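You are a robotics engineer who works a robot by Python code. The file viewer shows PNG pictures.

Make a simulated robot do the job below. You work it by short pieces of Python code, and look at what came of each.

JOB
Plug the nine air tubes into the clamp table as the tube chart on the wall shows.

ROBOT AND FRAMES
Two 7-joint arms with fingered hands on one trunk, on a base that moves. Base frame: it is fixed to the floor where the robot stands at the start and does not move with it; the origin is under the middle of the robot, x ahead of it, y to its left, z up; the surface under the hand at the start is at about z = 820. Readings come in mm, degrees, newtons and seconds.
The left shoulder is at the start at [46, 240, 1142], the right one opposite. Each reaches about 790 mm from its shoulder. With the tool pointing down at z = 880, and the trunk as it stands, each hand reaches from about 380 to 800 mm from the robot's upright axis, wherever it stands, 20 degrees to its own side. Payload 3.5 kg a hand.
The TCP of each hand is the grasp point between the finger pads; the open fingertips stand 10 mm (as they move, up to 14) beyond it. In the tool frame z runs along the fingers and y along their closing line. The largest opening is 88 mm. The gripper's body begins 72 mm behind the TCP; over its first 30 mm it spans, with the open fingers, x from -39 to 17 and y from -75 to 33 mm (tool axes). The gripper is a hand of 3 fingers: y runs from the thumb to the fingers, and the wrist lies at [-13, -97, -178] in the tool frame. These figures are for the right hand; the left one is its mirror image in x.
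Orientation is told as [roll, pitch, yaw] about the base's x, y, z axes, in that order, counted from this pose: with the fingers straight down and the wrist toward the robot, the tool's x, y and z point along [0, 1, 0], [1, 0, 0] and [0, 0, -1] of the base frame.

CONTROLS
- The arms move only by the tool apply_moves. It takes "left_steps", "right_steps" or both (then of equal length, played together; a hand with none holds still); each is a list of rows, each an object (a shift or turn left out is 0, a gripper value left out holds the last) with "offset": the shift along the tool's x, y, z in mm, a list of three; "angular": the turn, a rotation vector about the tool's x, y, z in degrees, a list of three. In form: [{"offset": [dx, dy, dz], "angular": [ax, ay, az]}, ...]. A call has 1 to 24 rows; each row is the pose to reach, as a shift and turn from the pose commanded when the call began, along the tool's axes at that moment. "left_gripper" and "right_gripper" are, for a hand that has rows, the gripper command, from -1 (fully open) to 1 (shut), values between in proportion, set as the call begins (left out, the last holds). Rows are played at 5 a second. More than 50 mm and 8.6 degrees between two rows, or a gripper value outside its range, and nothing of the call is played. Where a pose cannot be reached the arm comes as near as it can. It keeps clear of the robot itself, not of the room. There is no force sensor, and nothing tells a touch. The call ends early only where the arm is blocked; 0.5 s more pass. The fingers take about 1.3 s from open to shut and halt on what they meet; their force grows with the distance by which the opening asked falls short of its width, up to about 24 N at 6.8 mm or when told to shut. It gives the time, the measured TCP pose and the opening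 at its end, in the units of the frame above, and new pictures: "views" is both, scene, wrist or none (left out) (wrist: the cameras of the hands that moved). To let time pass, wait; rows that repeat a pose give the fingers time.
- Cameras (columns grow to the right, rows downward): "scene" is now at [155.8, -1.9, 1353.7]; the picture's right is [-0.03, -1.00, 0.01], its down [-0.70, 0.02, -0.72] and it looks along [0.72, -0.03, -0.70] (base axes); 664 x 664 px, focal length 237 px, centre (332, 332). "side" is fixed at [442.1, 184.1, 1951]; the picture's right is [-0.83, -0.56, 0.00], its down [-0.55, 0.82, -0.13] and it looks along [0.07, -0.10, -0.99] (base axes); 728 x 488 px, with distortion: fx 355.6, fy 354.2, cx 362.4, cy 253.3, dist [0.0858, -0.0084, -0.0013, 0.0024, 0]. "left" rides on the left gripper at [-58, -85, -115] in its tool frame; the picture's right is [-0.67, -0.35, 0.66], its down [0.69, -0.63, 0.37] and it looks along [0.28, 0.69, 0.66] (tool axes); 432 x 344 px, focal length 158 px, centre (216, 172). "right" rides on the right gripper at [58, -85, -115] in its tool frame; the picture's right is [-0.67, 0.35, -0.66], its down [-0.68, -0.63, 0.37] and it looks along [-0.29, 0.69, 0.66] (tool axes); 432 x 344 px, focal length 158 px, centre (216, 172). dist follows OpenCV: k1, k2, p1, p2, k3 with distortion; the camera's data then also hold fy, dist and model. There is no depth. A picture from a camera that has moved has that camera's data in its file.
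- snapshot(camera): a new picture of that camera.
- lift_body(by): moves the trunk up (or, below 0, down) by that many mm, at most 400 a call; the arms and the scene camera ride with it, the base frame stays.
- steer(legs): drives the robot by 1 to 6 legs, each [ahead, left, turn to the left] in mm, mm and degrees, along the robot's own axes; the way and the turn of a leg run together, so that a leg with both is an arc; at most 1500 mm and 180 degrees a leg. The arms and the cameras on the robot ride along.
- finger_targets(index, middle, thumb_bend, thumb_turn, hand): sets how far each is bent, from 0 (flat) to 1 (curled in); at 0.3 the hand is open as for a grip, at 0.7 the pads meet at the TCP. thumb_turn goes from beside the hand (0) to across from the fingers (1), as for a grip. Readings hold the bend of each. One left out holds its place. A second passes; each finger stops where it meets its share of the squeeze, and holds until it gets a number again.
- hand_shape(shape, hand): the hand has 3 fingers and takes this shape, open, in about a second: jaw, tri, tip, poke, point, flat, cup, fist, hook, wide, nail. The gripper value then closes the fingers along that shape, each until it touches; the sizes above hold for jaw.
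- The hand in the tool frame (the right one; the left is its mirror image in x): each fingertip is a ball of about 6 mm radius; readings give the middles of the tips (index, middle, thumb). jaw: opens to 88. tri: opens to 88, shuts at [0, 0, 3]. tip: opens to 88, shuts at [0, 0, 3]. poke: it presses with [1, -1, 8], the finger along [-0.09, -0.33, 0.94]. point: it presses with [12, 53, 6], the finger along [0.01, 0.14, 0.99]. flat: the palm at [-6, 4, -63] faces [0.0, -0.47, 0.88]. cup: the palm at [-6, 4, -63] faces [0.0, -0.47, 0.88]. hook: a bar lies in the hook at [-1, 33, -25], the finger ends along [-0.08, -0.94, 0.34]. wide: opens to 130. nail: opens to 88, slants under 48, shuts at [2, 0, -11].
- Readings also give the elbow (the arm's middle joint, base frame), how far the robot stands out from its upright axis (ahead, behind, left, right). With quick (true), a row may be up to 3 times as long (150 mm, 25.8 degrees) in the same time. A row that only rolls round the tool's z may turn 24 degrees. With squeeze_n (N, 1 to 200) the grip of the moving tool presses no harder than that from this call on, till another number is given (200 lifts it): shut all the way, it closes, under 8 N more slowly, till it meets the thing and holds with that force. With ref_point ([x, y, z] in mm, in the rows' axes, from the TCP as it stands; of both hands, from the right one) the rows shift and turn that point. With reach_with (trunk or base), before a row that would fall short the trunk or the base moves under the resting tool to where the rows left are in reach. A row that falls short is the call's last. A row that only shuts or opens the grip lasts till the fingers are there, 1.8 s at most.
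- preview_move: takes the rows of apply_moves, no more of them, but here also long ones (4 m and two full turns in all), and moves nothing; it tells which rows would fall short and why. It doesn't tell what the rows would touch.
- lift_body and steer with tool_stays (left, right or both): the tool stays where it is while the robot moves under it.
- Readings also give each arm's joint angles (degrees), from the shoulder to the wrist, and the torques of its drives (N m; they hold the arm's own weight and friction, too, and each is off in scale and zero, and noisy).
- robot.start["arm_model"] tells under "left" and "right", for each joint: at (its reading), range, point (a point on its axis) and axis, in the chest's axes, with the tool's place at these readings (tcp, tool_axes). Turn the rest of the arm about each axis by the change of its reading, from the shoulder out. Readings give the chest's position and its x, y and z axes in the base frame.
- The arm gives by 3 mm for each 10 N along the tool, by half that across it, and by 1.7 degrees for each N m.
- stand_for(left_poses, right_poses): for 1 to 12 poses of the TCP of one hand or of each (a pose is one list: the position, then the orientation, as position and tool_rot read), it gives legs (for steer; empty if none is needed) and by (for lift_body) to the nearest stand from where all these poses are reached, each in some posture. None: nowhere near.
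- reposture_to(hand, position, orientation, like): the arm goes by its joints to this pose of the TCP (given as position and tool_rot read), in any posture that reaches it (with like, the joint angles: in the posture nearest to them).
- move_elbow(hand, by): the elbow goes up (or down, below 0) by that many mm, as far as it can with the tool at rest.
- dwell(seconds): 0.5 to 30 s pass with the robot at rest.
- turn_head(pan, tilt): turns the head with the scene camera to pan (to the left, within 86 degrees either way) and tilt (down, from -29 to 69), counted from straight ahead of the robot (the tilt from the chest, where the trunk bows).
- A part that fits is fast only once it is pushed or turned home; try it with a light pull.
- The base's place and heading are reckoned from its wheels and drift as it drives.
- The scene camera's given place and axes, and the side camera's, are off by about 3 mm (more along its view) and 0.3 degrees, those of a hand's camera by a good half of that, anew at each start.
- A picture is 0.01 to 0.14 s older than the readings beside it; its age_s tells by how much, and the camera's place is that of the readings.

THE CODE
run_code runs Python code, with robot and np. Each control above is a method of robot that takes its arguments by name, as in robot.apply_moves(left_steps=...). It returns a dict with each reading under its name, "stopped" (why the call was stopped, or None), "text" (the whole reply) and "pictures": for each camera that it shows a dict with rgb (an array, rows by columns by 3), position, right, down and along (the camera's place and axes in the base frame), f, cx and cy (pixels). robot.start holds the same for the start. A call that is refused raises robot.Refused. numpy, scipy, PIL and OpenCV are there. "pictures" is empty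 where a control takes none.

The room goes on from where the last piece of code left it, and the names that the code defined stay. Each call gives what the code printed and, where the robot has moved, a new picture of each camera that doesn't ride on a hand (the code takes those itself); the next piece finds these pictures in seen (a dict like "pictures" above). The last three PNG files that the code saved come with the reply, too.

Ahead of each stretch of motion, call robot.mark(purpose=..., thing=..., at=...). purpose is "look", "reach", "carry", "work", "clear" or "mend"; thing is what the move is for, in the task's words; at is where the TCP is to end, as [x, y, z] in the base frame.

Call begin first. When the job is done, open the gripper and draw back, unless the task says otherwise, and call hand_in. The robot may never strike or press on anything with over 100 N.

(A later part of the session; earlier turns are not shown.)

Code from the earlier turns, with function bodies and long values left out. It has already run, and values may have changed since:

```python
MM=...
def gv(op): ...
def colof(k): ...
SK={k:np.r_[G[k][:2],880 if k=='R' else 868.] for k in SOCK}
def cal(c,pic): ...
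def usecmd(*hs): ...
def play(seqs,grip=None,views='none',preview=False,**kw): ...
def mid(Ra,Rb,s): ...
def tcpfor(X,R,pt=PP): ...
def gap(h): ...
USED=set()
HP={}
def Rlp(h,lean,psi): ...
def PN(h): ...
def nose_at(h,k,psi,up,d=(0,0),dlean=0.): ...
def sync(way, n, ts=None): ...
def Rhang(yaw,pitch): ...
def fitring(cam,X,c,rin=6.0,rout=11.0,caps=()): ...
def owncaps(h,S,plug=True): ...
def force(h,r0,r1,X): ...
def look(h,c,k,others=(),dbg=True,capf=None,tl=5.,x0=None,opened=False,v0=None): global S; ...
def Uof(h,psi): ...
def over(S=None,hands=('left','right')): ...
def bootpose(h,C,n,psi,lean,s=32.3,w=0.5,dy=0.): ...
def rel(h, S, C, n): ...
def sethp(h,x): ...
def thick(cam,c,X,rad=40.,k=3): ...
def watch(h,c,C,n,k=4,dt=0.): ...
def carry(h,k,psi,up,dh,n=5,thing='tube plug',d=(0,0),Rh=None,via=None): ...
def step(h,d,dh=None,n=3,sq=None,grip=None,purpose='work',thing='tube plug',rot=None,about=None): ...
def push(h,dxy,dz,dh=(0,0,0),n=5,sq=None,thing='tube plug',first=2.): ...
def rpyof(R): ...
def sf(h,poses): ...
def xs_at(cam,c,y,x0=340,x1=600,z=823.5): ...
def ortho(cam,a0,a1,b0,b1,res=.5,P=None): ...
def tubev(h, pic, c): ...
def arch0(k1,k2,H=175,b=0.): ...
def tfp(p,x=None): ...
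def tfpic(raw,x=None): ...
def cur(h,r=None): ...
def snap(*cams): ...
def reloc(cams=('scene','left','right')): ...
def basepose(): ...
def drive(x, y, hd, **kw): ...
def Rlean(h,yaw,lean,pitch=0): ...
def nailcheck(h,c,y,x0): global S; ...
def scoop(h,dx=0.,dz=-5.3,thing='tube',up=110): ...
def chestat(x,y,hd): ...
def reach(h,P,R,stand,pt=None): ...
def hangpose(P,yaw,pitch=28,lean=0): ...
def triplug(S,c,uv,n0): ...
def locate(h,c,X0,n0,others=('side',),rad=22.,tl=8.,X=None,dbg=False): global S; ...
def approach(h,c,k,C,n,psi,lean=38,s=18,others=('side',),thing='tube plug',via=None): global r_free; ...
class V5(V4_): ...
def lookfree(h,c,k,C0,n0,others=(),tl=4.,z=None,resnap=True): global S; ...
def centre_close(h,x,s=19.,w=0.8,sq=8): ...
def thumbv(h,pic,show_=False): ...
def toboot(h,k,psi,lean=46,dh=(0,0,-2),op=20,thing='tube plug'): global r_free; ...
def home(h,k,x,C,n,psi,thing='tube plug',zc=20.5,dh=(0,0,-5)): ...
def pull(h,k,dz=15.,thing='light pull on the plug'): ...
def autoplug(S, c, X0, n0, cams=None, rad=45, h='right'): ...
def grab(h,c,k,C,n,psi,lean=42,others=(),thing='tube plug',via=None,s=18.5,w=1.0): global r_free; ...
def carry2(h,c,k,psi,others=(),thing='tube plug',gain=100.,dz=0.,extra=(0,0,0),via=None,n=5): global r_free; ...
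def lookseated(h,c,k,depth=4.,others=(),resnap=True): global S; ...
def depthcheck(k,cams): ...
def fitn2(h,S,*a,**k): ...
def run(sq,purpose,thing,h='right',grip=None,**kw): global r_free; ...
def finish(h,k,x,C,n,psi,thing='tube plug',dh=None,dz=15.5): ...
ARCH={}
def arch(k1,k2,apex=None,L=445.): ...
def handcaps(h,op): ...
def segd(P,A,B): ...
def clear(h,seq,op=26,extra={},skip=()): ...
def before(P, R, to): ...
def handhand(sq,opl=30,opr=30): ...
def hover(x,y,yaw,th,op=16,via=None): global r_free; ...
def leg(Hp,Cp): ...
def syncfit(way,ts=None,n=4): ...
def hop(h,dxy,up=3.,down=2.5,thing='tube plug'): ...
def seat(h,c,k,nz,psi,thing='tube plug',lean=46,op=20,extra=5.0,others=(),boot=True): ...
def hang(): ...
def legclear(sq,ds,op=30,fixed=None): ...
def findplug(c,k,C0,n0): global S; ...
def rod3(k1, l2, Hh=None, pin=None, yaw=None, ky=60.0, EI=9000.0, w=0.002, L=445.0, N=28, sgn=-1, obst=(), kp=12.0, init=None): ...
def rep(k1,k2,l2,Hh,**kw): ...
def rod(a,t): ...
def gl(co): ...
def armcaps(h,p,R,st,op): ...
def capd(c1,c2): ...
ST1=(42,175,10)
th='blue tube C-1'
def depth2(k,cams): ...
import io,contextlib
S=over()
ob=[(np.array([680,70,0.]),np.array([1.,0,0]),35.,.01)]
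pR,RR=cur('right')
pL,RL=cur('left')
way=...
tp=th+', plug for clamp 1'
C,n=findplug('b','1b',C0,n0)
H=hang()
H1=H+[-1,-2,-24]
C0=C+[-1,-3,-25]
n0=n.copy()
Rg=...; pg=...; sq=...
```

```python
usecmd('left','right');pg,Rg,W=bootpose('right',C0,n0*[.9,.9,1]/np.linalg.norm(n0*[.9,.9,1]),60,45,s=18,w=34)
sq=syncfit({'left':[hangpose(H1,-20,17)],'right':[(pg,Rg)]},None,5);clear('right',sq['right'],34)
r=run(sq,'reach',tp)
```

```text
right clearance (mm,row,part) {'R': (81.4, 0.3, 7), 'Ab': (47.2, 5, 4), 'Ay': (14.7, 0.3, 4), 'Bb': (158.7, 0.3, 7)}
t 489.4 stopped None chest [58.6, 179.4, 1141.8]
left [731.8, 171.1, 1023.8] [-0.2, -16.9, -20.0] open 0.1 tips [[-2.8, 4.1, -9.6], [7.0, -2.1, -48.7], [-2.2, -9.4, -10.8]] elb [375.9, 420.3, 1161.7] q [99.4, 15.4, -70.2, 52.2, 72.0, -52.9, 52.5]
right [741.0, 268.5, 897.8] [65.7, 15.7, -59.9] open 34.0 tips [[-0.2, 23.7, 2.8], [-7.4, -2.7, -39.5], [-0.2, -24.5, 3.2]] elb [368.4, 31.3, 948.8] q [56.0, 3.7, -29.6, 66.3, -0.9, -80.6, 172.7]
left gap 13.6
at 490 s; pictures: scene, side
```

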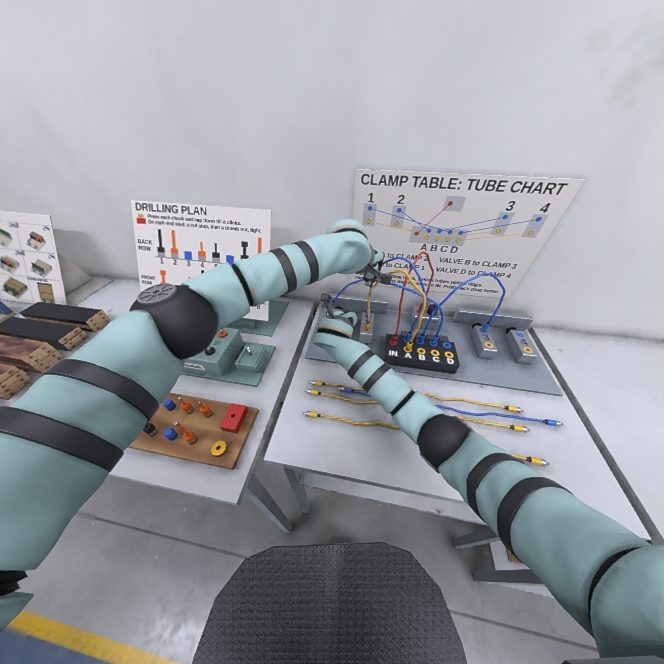

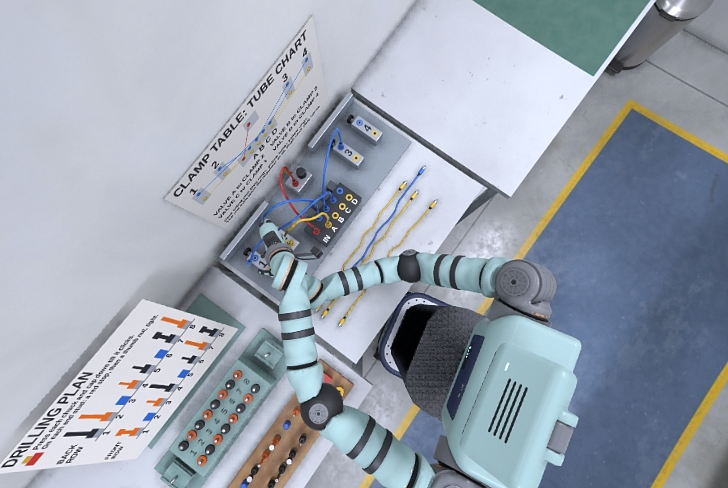

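```python
C,n=findplug('b','1b',C0,n0)
```

```text
tri [771.2 284.6 904.9] [0.8 0.8] ['left', 'right']
centre [773.18 282.44 908.49] dir [ 0.2   0.43 -0.88] nose [778.57 294.42 884.21] sd [0.05 0.02 0.05 0.06 0.11] rms 0.047 ['left', 'right']
plug - socket [-6.5 14.7 39.7] from hanger [  45.1  112.1 -125.7]
w,y,s,lean,yaw [33.1 -0.8 18.8 47.  -1.8]
at 490 s; pictures: a.png
```

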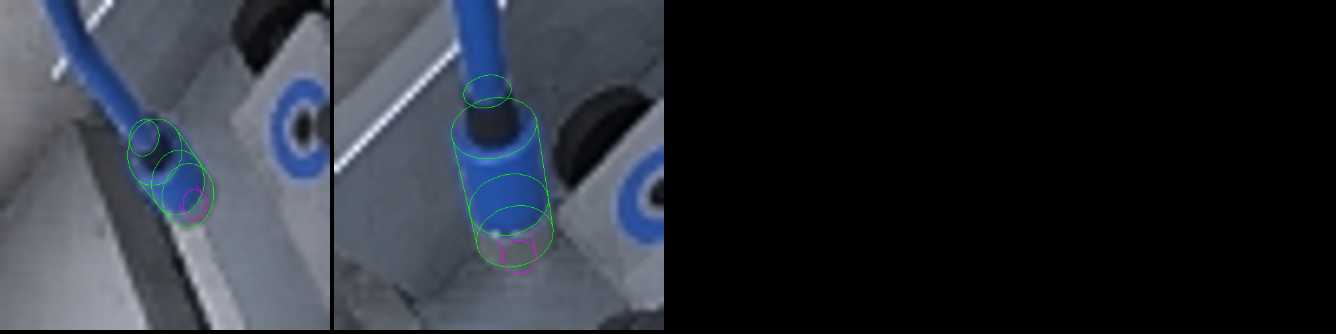

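```python
usecmd('left','right');pg,Rg,W=bootpose('right',C,n,58,47,s=18.5,w=0);t=play(sync({'right':[(pg,Rg)]},4),preview=True)['text'];print(t[:200])
if t.startswith('every'): C2,n2,x=grab('right','b','1b',C,n,58,lean=47,others=('left',),thing=tp,w=0.)
```

```text
every row is in reach
right fingertips at the last pose, as now bent (base frame): [[783.0, 265.0, 902.0], [735.0, 261.0, 919.0], [759.0, 303.0, 915.0]]
elbow [387.3, 50.1, 974.0]
centre [772.31 281.23 908.32] dir [ 0.21  0.42 -0.88] nose [778.1  292.76 883.92] sd [0.04 0.03 0.04 0.1  0.13] rms 0.06 ['right', 'left']
nose-socket [-1.57 25.05 15.17] top [-9.24  9.77 47.53] pinch [-6.57 14.68 40.64] track [ 0.16  0.46 -0.14]
w,y,s,lean,yaw [-1.5  0.8 17.6 47.6  1.4]
closed 492.8 8.6 22.3 [[2.2, 11.0, 2.9], [-8.3, -2.4, -40.4], [-0.8, -11.1, 2.1]]
right rings ['1y'] chart 6 e [ 1.8   0.58  1.46 -0.03 -0.06 -0.25] rms 0.03
left rings [] chart 11 e [ 0.02  0.75  0.73  0.01 -0.12 -0.33] rms 0.02
track [-0.05 -0.04  0.04] rot err [-0.06  0.38  0.15] thumb v 211.22
right w,y,s,lean,yaw [-0.7  -0.5  18.16 45.66 -1.72] sd [0.04 0.04 0.09 0.14 0.17] rms 0.071 ['left'] | nose [775.37 293.13 884.38] tilt [ 8.78 25.69]
nose - socket [-4.29 25.42 15.63] top [-9.9   9.01 47.86]
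at 493 s; pictures: scene, side, a.png
```

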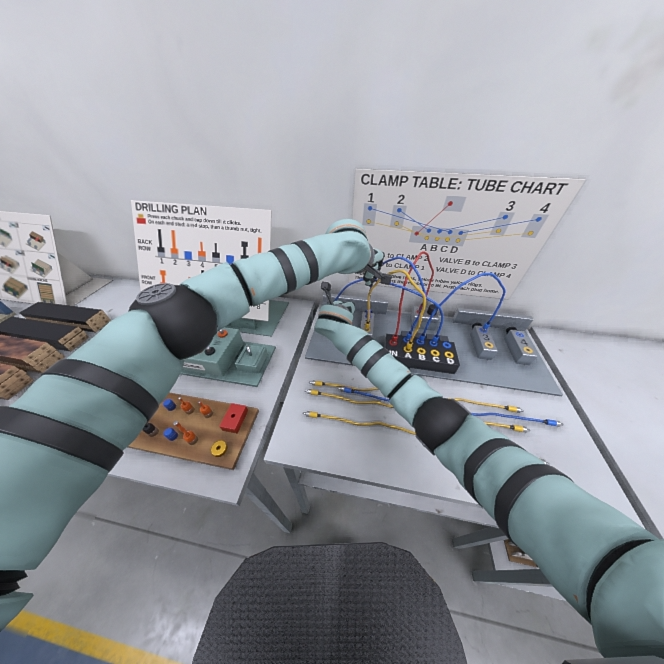

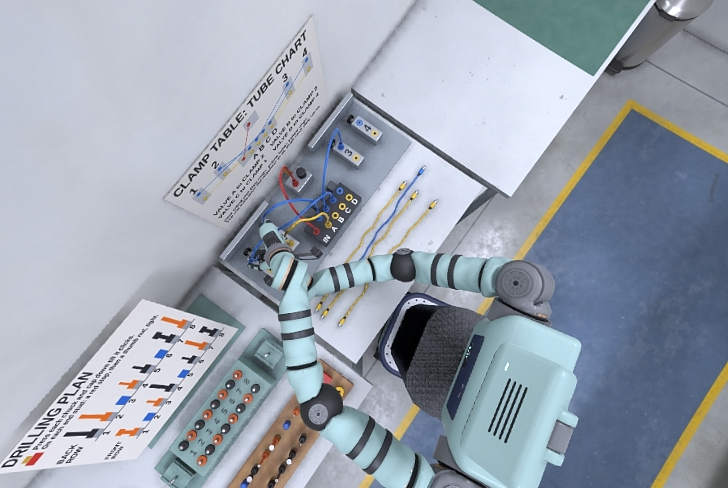

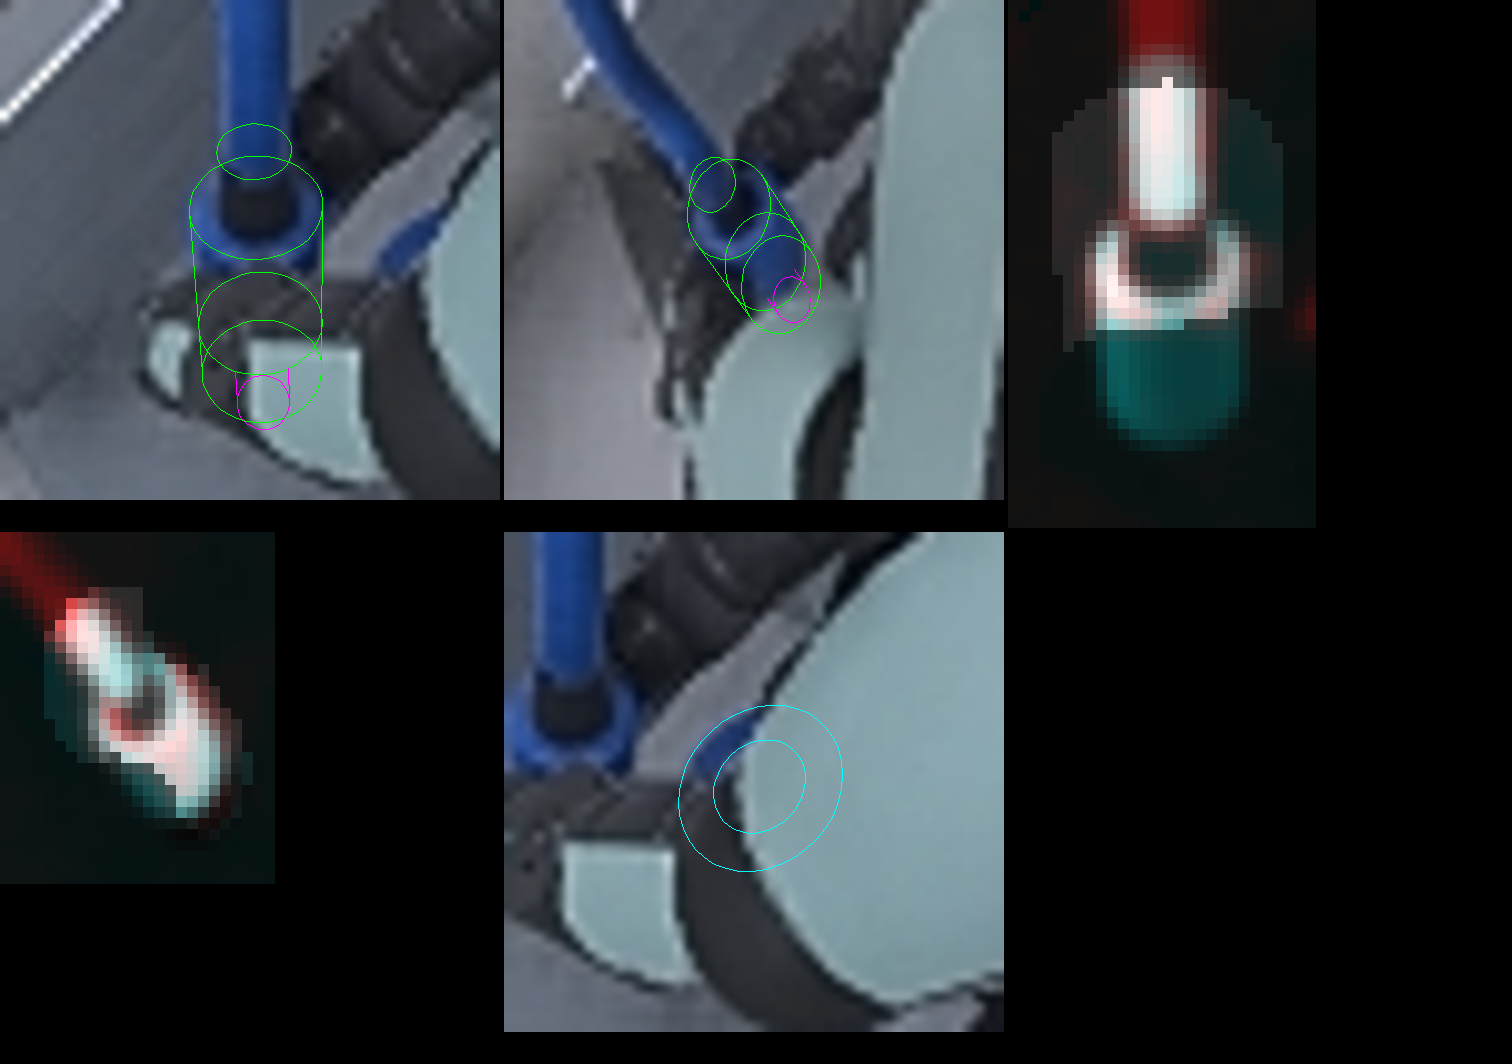

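```python
H=hang();print(H,C-H,n)
kw=dict(obst=ob,kp=3000,ky=3000,yaw=-22)
for l2 in(160,165,170):
    a=rod3('Cb',l2,H,**kw);print(l2,(a['C']-H).round(0),a['n'].round(2))
for Hh in((745,185,1022),(745,185,1030),(748,192,1024),(742,178,1018),(750,196,1028),(746,188,1016)): rep('Cb','1b',165,Hh,**kw)
```

```text
[ 726.4  171.9 1035.2] [  46.8  110.6 -126.7] [ 0.2  0.4 -0.9]
160 [  44.  111. -120.] [ 0.2  0.4 -0.9]
165 [  45.  111. -125.] [ 0.2  0.4 -0.9]
170 [  44.  111. -131.] [ 0.1  0.4 -0.9]
Cb > 1b l2 165 H [ 745.  185. 1022.] free: plug-socket [ 9. 29. 28.] n [0.15, 0.39] | pinned tilt [-1. -3.] Fp [-0.4 -0.8  1.9] FH [ 0.6  0.2 -1.1]
Cb > 1b l2 165 H [ 745.  185. 1030.] free: plug-socket [10. 28. 36.] n [0.15, 0.39] | pinned tilt [1. 2.] Fp [-0.2 -0.6  0.9] FH [0.6 0.3 0. ]
Cb > 1b l2 165 H [ 748.  192. 1024.] free: plug-socket [12. 35. 30.] n [0.15, 0.39] | pinned tilt [-2. -6.] Fp [-0.3 -0.8  1.9] FH [ 0.8  0.8 -0.7]
Cb > 1b l2 165 H [ 742.  178. 1018.] free: plug-socket [ 6. 22. 24.] n [0.15, 0.39] | pinned tilt [ 0. -1.] Fp [-0.4 -0.9  2. ] FH [ 0.6 -0.1 -1.4]
Cb > 1b l2 165 H [ 750.  196. 1028.] free: plug-socket [14. 39. 33.] n [0.15, 0.39] | pinned tilt [-2. -6.] Fp [-0.3 -0.8  1.6] FH [ 1.   1.4 -0.1]
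Cb > 1b l2 165 H [ 746.  188. 1016.] free: plug-socket [11. 32. 22.] n [0.15, 0.39] | pinned tilt [-2. -8.] Fp [-0.4 -0.9  2.4] FH [ 0.7  0.4 -1.6]
at 493 s; pictures: none, as the robot has not moved
```

```python
usecmd('left','right');H=hang();dh=np.array([744,184,1033.])-H
p1,R1=nose_at('right','1b',60,3.);pL,RL=cur('left');print(dh,handhand({'right':[(p1,R1)],'left':[(pL+dh,RL)]},4,14))
r=carry('right','1b',60,3.,dh,thing=tp,n=6);r_free=r
nz=look('right','b','1b',others=('left',),x0=HP['right']['x'],tl=8.)
```

```text
hand-hand (39.1, 0, 8, 8)
[17. 14. -2.] 39.1
t 495.1 stopped None chest [58.9, 179.5, 1141.7]
left [747.8, 185.8, 1022.1] [-0.1, -16.9, -20.0] open 0.1 tips [[-2.8, 4.1, -9.6], [7.0, -2.1, -48.7], [-2.2, -9.4, -10.8]] elb [375.1, 411.0, 1158.1] q [99.3, 13.7, -68.6, 45.1, 75.0, -50.3, 44.3]
right [776.9, 269.2, 901.7] [44.2, -1.6, -57.8] open 8.3 tips [[1.5, 10.3, 4.5], [-6.6, -3.0, -46.2], [0.0, -9.4, 3.3]] elb [399.1, 79.9, 1025.7] q [73.0, 0.3, -29.1, 40.9, 6.1, -83.9, 152.0]
gap 19.8
right rings ['3y'] chart 17 e [ 0.85 -0.14 -0.23  0.01  0.09 -0.34] rms 0.04
left rings [] chart 9 e [-0.3   0.55  1.22  0.06 -0.01 -0.2 ] rms 0.03
track [-0.89  1.31 -0.08] rot err [-0.04  0.11  0.29] thumb v 211.3
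right w,y,s,lean,yaw [-0.39 -0.83 17.69 51.57 -0.79] sd [0.05 0.05 0.14 0.19 0.34] rms 0.064 [] | nose [781.51 270.61 872.21] tilt [5.38 2.31]
nose - socket [1.84 2.9  3.46] top [-1.6   1.43 39.87]
at 495 s; pictures: scene, side, a.png
```

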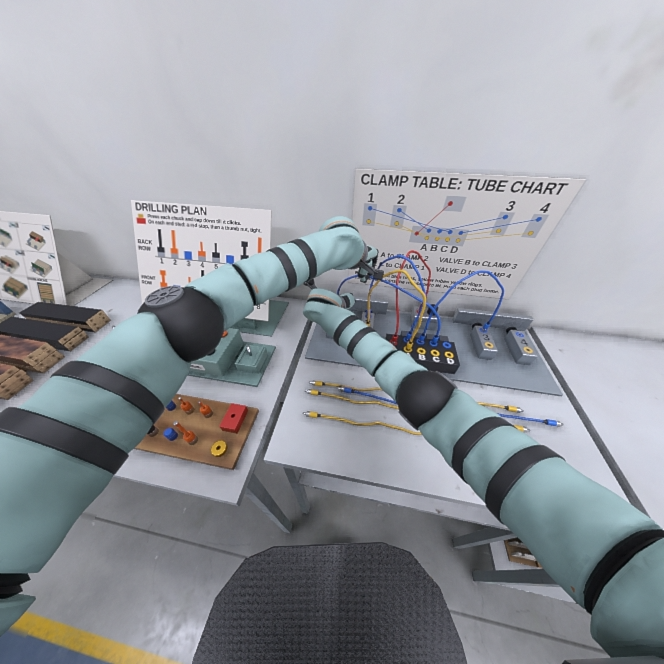

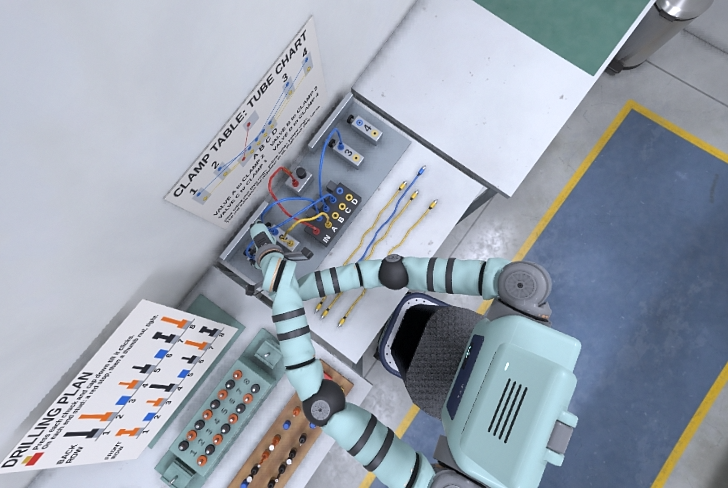

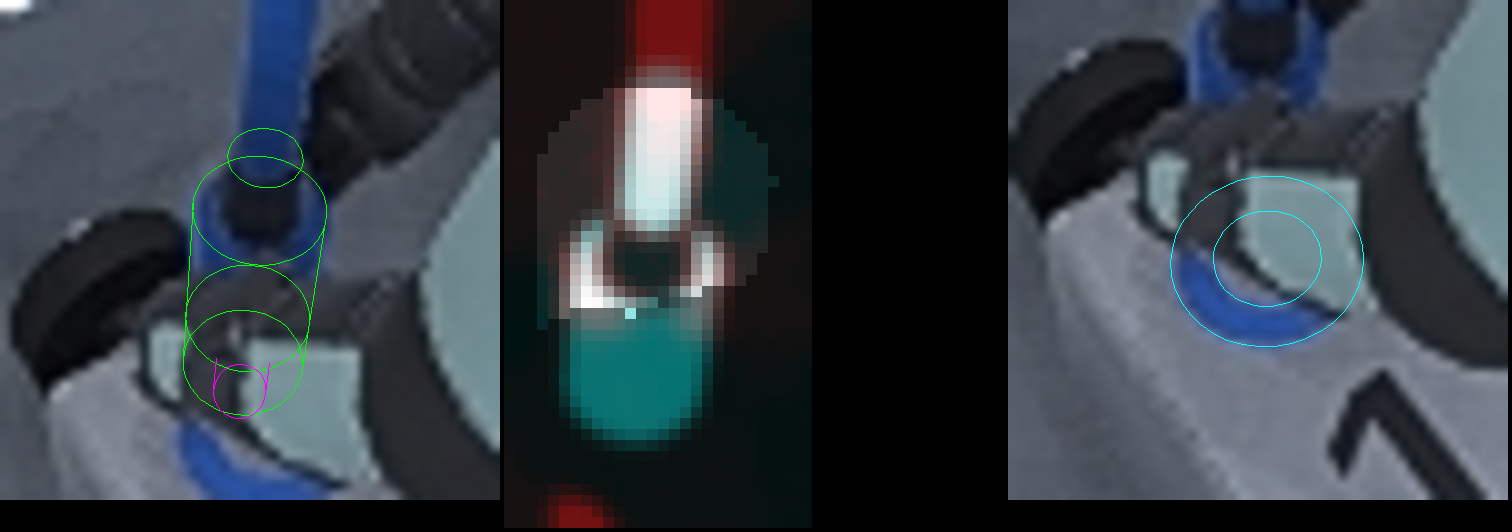

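```python
step('right',[-1.9,-3.0,-1.],[2.5,0,-1],thing=tp,purpose='carry',n=2)
nz=look('right','b','1b',x0=HP['right']['x'],tl=8.)
```

```text
t 496.1 None pos [775.4, 266.1, 900.6] cmd [776.8 263.6 901.3] F [0.2 0.3 0.1] gap 19.8 [[1.5, 10.3, 4.5], [-6.6, -3.0, -46.2], [0.0, -9.4, 3.3]]
right rings ['3y'] chart 15 e [ 2.34 -0.29  0.35  0.03 -0.04 -0.29] rms 0.04
track [-0.42  1.05 -0.13] rot err [-0.08  0.17  0.28] thumb v 211.31
right w,y,s,lean,yaw [-0.8  -0.89 17.1  48.92  1.24] sd [0.05 0.05 0.16 0.18 0.34] rms 0.065 [] | nose [779.05 265.65 871.67] tilt [ 4.16 -0.85]
nose - socket [-0.61 -2.06  2.92] top [-3.27 -1.51 39.42]
at 496 s; pictures: scene, side, a.png
```

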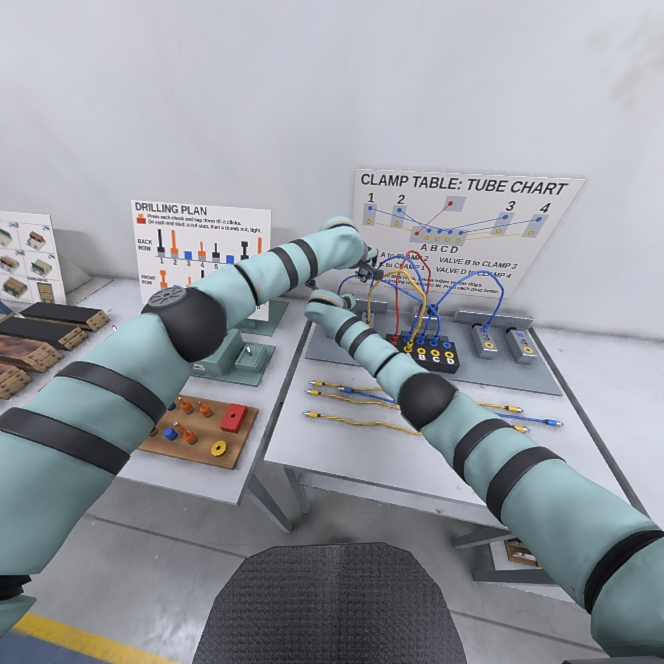

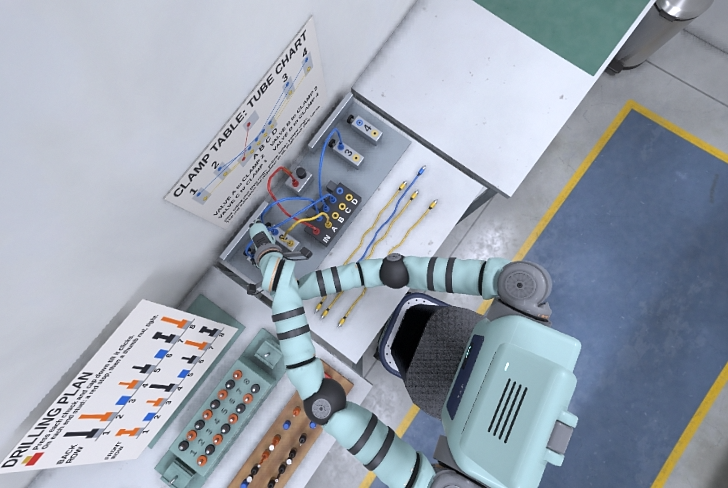

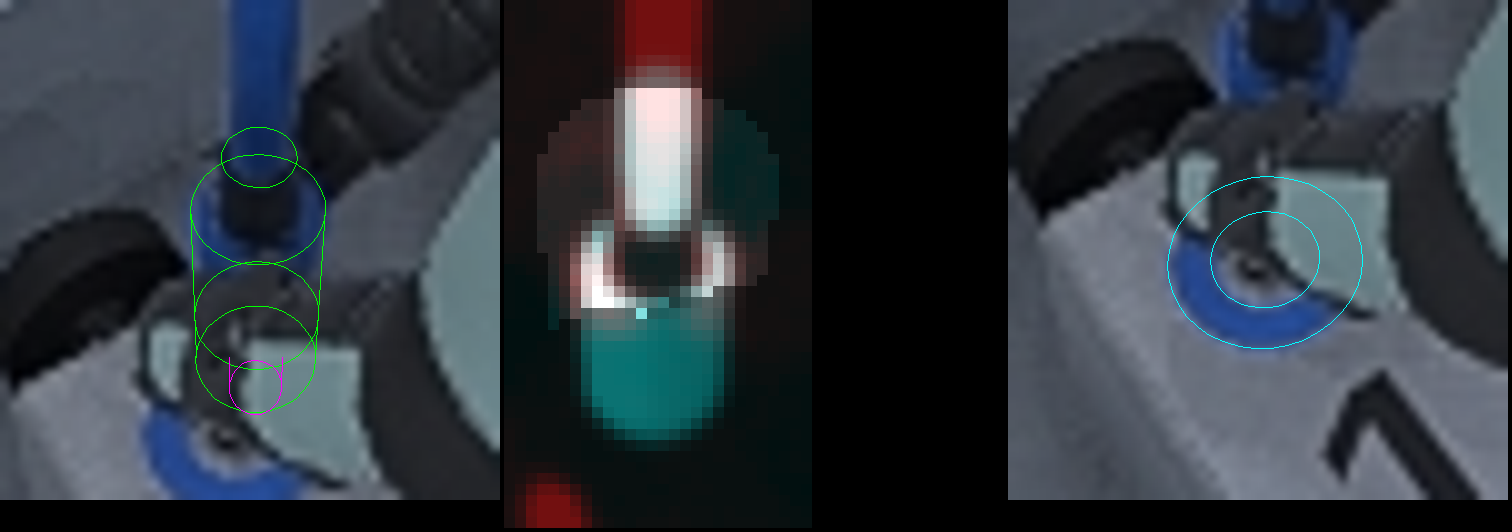

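```python
res_=[]
for i in range(3):
    with contextlib.redirect_stdout(io.StringIO()): q=look('right','b','1b',x0=HP['right']['x'],tl=8.)
    cam=cal('right',S['right']);res_.append(q);print(q.round(2),HP['right']['x'].round(1))
```

```text
[-0.6 -2.   2.9] [-0.8 -0.9 17.1 48.9  1.2]
[-0.8 -1.7  2.9] [-0.8 -1.1 17.1 48.9  0.7]
[-0.8 -1.7  2.9] [-0.8 -1.1 17.1 48.9  0.7]
at 496 s; pictures: a.png
```

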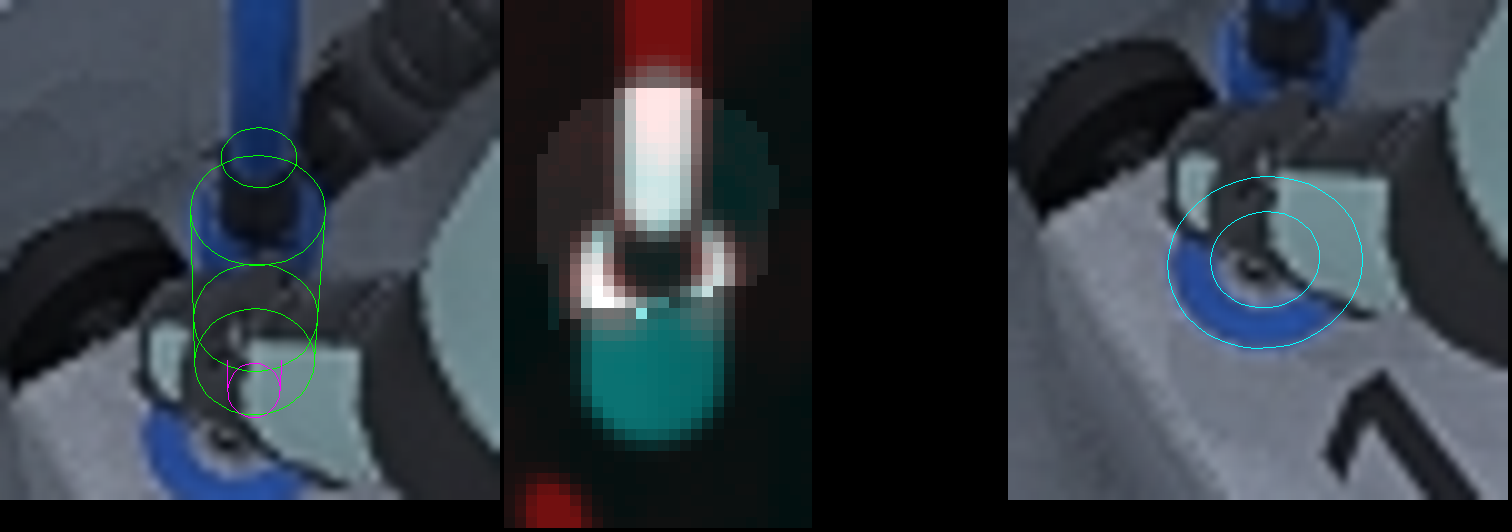

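```python
def ringoff(h,k):
    cam=cal(h,S[h]);out=[]
    for dr in(-1.,-2.,-2.8):
        f=fitring(cam,SK[k],colof(k),caps=[(A,B,r_+dr) for A,B,r_ in owncaps(h,S)])
        out.append(None if f is None else ((f['X']-SK[k])[:2].round(2).tolist(),round(f['cc'],3)))
    print('ring',k,out);return out
ringoff('right','1b');print(np.array(res_).mean(0))
```

```text
ring 1b [None, None, ([-0.45, -0.58], np.float64(0.986))]
[-0.8 -1.8  2.9]
at 496 s; pictures: none, as the robot has not moved
```

```python
def seat(h,c,k,nz,psi,thing='tube plug',lean=46,op=20,extra=5.0,others=(),boot=True,lag=1.5):
    o='left' if h=='right' else 'right';usecmd(h,o);p0,R0_=cur(h);pL,RL=cur(o);d=np.array([-nz[0],-nz[1],0.]);hz=nz[2]
    zs=[-max(hz-2,0)*.6,-max(hz-1,0),-hz-extra*.45,-hz-extra]
    sq={h:[(p0+d+[0,0,z],R0_) for z in zs],o:[(pL+d+[0,0,z+(lag if i==3 else 0)],RL) for i,z in enumerate(zs)]}
    robot.mark(purpose='work',thing=thing,at=[float(v) for v in sq[h][-1][0]]);r=play(sq)
    print('t',r['time_s'],'F',force(h,r_free,r,np.array(r[h+'_position']))[0].round(1),'gap',gap(h))
    nz=look(h,c,k,others=others,x0=HP[h]['x'],tl=8.)
    if nz[2]>-2.0 or np.hypot(nz[0],nz[1])>2.2: print('NOT SEATED');return False
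    if boot: toboot(h,k,psi,lean=lean,op=op,thing=thing,dh=(0,0,-1))
    return True
ok=seat('right','b','1b',np.array([-.45,-1.35,2.9]),60,thing=tp,boot=False);print(ok)
```

```text
t 497.3 F [0.4 0.3 4.1] gap 21.5
right rings ['1y', '3y'] chart 14 e [ 1.85 -0.48  0.56  0.09 -0.07 -0.36] rms 0.04
track [-0.86  1.02  2.37] rot err [-0.08  0.03  0.29] thumb v 210.29
right w,y,s,lean,yaw [-0.28  0.13 17.56 48.33 -0.3 ] sd [0.06 0.05 0.16 0.22 0.4 ] rms 0.07 [] | nose [779.51 266.85 865.83] tilt [2.98 0.13]
nose - socket [-0.16 -0.86 -2.92] top [-2.06 -0.94 33.63]
True
at 498 s; pictures: scene, side, a.png
```

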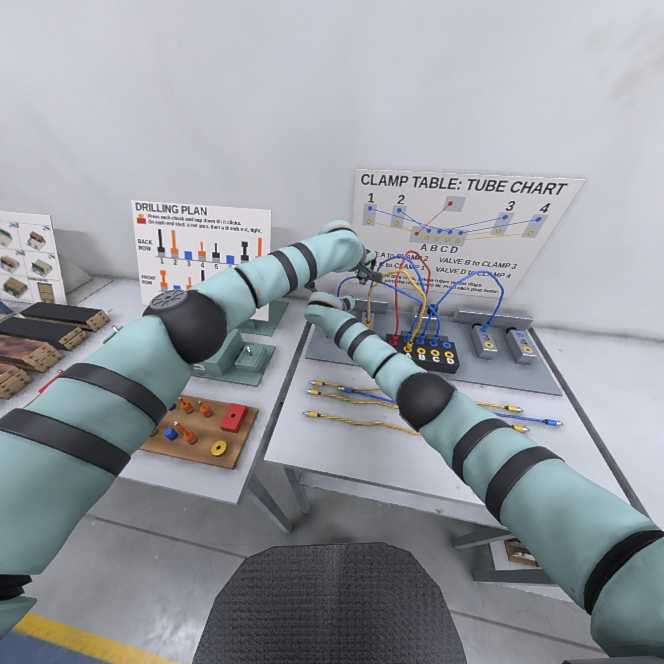

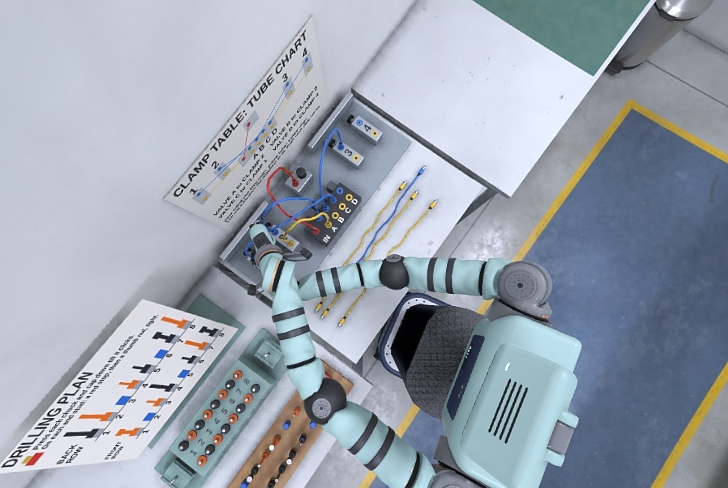

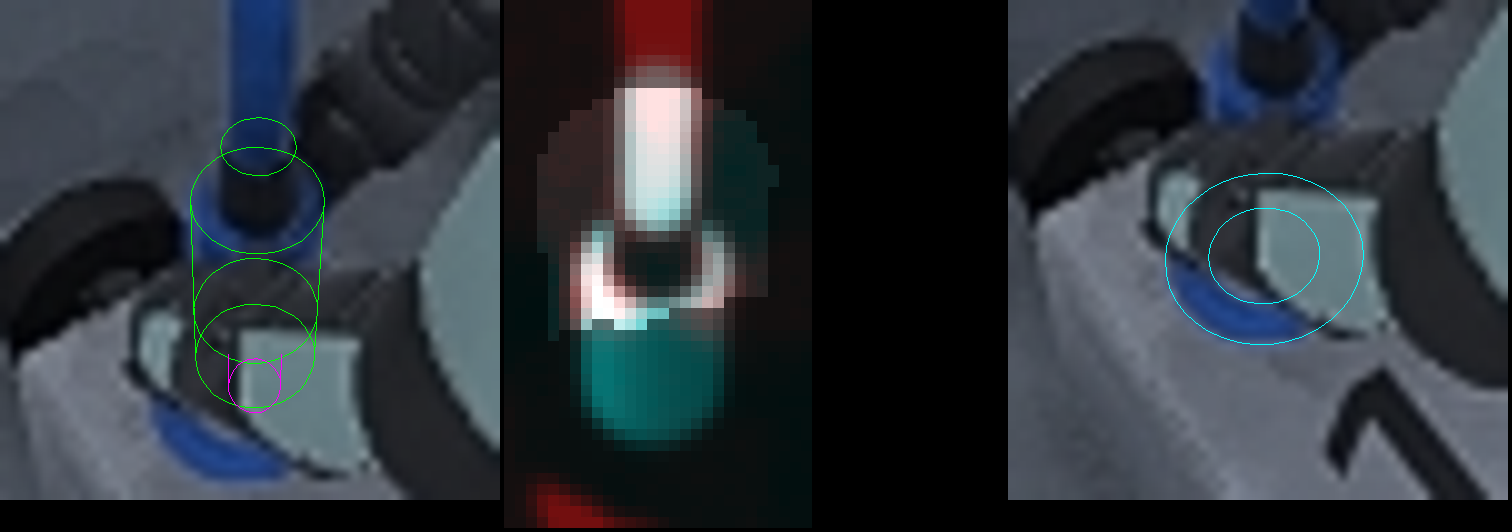

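```python
usecmd('left','right');print(hang());r=toboot('right','1b',60,lean=46,op=20,dh=(0,0,-1),thing=tp);print(r['stopped'],r['right_position'],r['right_joint angles'])
```

```text
[ 747.   185.3 1025.6]
None [775.9, 269.2, 909.8] [73.8, -0.3, -26.8, 40.9, 6.6, -86.3, 152.9]
at 500 s; pictures: scene, side
```

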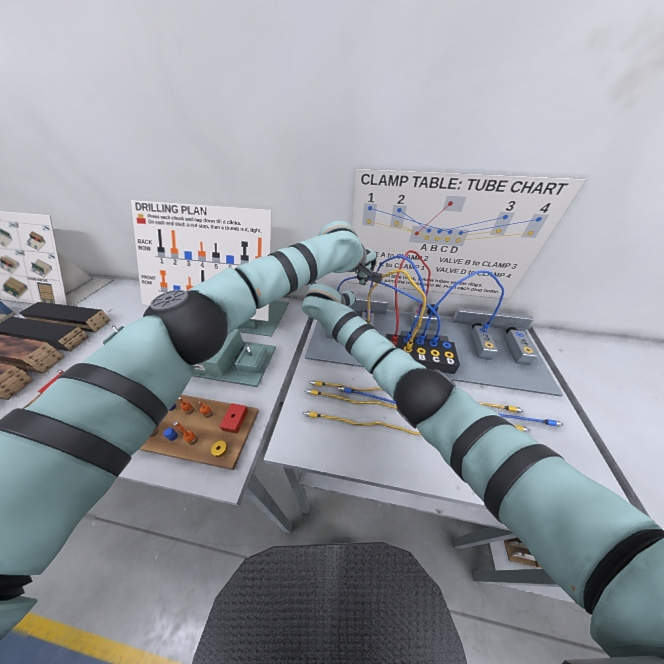

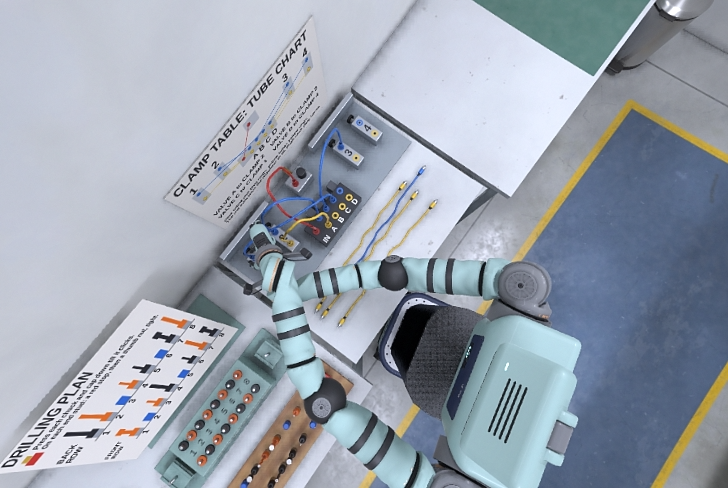

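```python
C,n,x=lookseated('right','b','1b')
```

```text
start tilt 2.0
centre [780.88 268.2  892.51] dir [-0.05 -0.02 -1.  ] nose [779.63 267.73 864.94] sd [0.07 0.05 0.14 0.12 0.16] rms 0.056 ['right']
nose-socket [-0.   0.  -3.8] boot [ 1.9  0.7 38.7] pinch [-1.1  1.  39.2] track [-0.6  1.3  0.2]
w,y,s,lean,yaw [ 2.5  1.7 32.6 43.2 -0.7]
at 500 s; pictures: a.png
```

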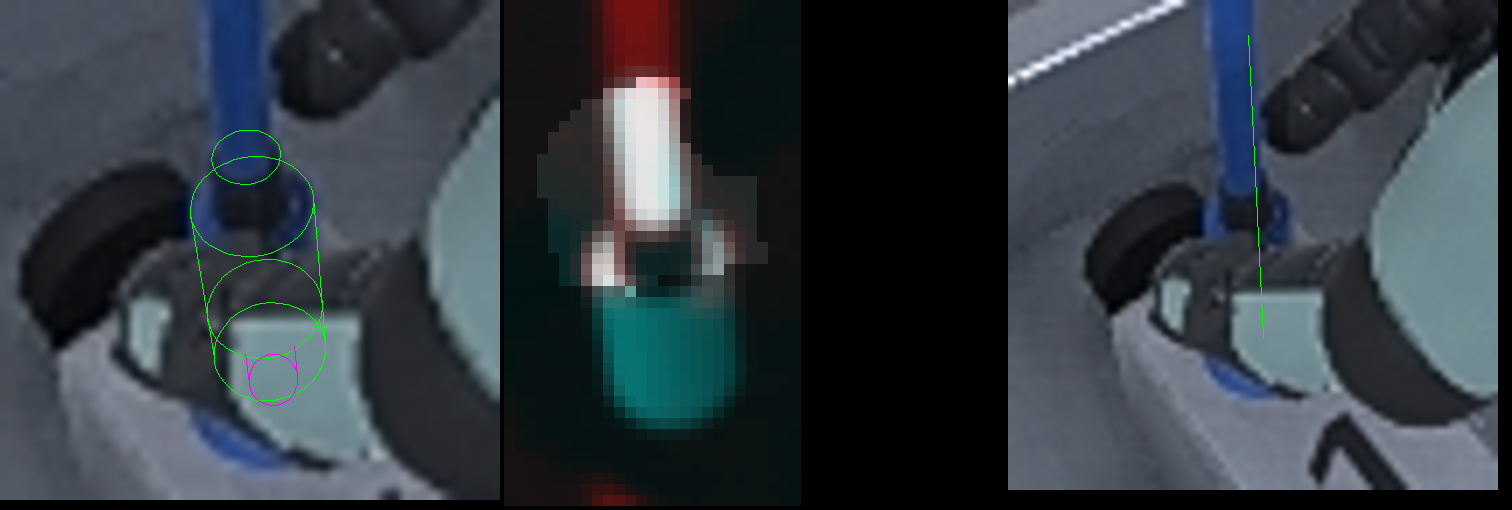

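```python
print(finish('right','1b',x,C,n,60,thing=tp),gap('left'))
```

```text
closed 501.9 0.2 15.0 [[1.5, 6.1, 4.1], [-7.2, -3.4, -45.5], [0.0, -8.8, 3.3]]
t 504.2 None pos [774.9, 267.2, 900.3] cmd [778.1 265.2 891.2] F [-1.5 -0.1 18.4] gap 12.7 [[1.1, 6.4, 3.9], [-7.4, -1.7, -49.1], [-0.2, -6.2, 2.7]]
pinch [-1.4 -0.3 30. ] thumb v 206.5 F [-1.9 -0.2 18.2] gap 12.7
t 505.4 None pos [776.1, 267.4, 903.8] cmd [777.9 265.  906.7] F [-3.6 -0.1 -7.2] gap 12.7 [[1.1, 6.4, 3.9], [-7.4, -1.7, -49.1], [-0.2, -6.2, 2.7]]
pinch [ 1.  -0.7 33.9] thumb v 206.7 F [-3.5 -0.1 -7. ] gap 12.7
True 13.6
at 505 s; pictures: scene, side, a.png
```

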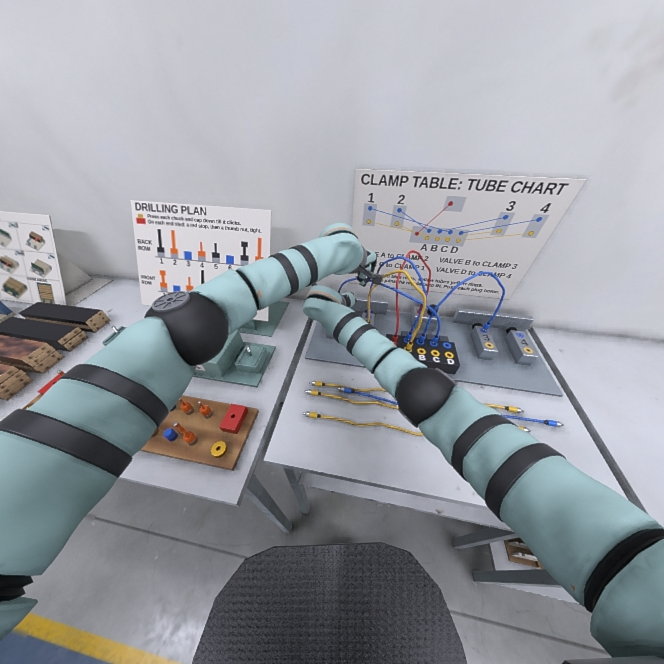

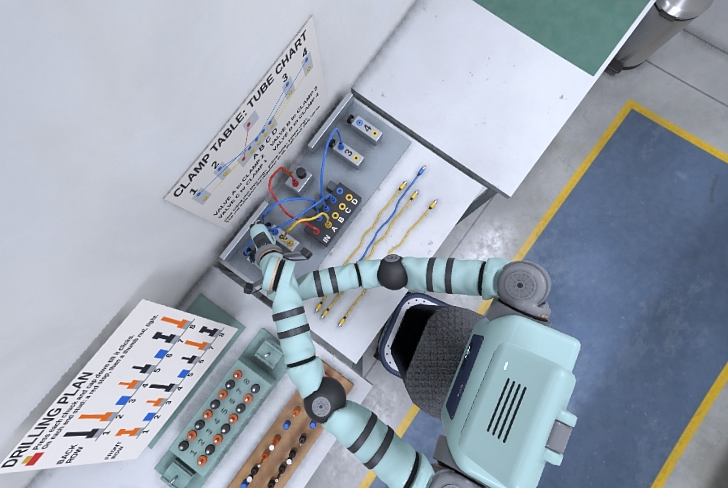

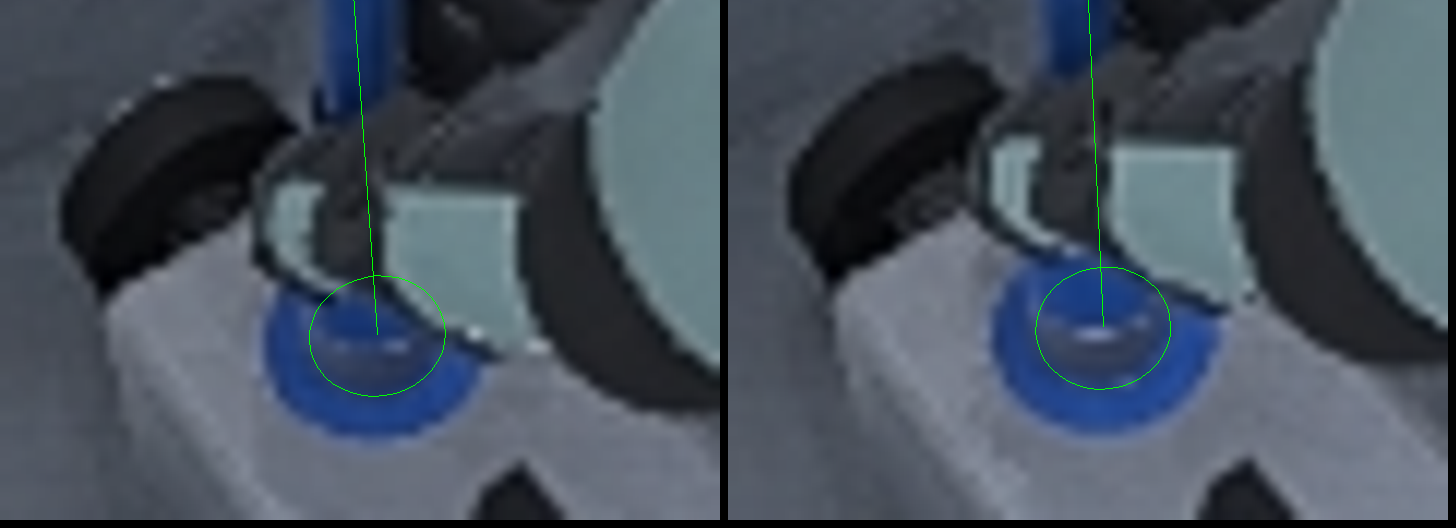

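```python
USED.add('1b')
a=rod3('Cb',200,None,pin=SK['1b']-[0,0,9.6],obst=ob);ARCH['Cb']=arch('Cb','1b',(706,125,1035))
for st in [(44,-70,0),(44,-70,-4),(44,-40,-6),(44,-100,0)]:
    out=[reach('left',(722,-160,1100),Rhang(yw,28),st,PN('left')) for yw in(10,19)]+[reach('left',(678,-75,1100),Rhang(15,28),st,PN('left')),'|']
    out+=[reach('right',SK[k]+[0,0,30],Rlp('right',44,35),st) for k in('Db','4b','By')]+['|']+[reach('left',P_,Rhang(0,0),st,PN('left')) for P_ in((517,-40,826),(438,25,826))]
    print(st,out)
ST2=(44,-70,-3)
usecmd('left','right');pR,RR=cur('right');pL,RL=cur('left');U=Uof('right',60)
pw,Rw_=before((530,-375,985),Rlp('right',42,35),ST2)
Rp=Rhang(-5,0);pl,Rl_=before(np.array((517,-40,900))-Rp@PN('left'),Rp,ST2)
way={'right':[(pR-30*U+[0,3,8],RR),(np.array([670,250,935.]),mid(RR,Rw_,.1)),(np.array([590,175,955.]),mid(RR,Rw_,.35)),(np.array([568,75,975.]),mid(RR,Rw_,.7)),(pw,Rw_)],
     'left':[(pL-RL[:,2]*20+[0,0,8],RL),(pL+[-25,35,70],mid(RL,Rl_,.05)),(np.array([640,285,1110.]),mid(RL,Rl_,.35)),(np.array([545,310,1030.]),mid(RL,Rl_,.72)),(pl,Rl_)]}
sq=syncfit(way,[0,.1,.28,.52,.76,1],11)
sq={'right':[(pR+[0,0,-2],RR)]*2+sq['right'],'left':[(pL,RL)]*2+sq['left']}
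clear('right',sq['right']);clear('left',sq['left'],36);print(pw,pl,len(sq['left']));handhand(sq,36,26);print(play(sq,preview=True)['text'][:300])
```

```text
(44, -70, 0) [(0.7, 590, 4), (24.7, 608, 1), (0.0, 518, 21), '|', (0.0, 435, 25), (0.0, 466, 48), (0.0, 444, 18), '|', (0.0, 429, 31), (0.0, 341, 23)]
(44, -70, -4) [(0.0, 575, 15), (5.4, 593, 5), (0.0, 503, 22), '|', (0.0, 451, 25), (0.0, 480, 46), (0.0, 460, 17), '|', (0.0, 415, 31), (0.0, 327, 20)]
(44, -40, -6) [(0.0, 586, 10), (21.1, 605, 2), (0.0, 512, 20), '|', (0.0, 448, 27), (0.0, 490, 49), (0.0, 452, 19), '|', (0.0, 422, 28), (0.0, 334, 21)]
(44, -100, 0) [(0.0, 574, 15), (1.7, 591, 5), (0.0, 503, 24), '|', (0.0, 448, 23), (0.0, 465, 45), (0.0, 462, 16), '|', (0.0, 416, 35), (0.0, 330, 20)]
right clearance (mm,row,part) {'R': (74.3, 10.3, 3), 'Ab': (38.6, 3.3, 4), 'Ay': (12.9, 3.3, 7), 'Bb': (84.4, 16, 3), 'Cb': (8.0, 0.3, 0)}
left clearance (mm,row,part) {'R': (103.0, 0.3, 1), 'Ab': (6.6, 0.3, 2), 'Ay': (13.7, 0.3, 1), 'Bb': (175.4, 0.3, 2), 'Cb': (-0.5, 3.3, 0)}
[582.6 -16.3 985. ] [495.7 308.9 888.8] 16
hand-hand (22.6, 0, 0, 7)
every row is in reach
left fingertips at the last pose, as now bent (base frame): [[499.0, 309.0, 899.0], [492.0, 318.0, 938.0], [486.0, 308.0, 900.0]]
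right fingertips at the last pose, as now bent (base frame): [[590.0, -15.0, 983.0], [565.0, -53.0, 1012.0], [576.0, -11.0, 983.0]]
at 505 s; pictures: scene, side
```

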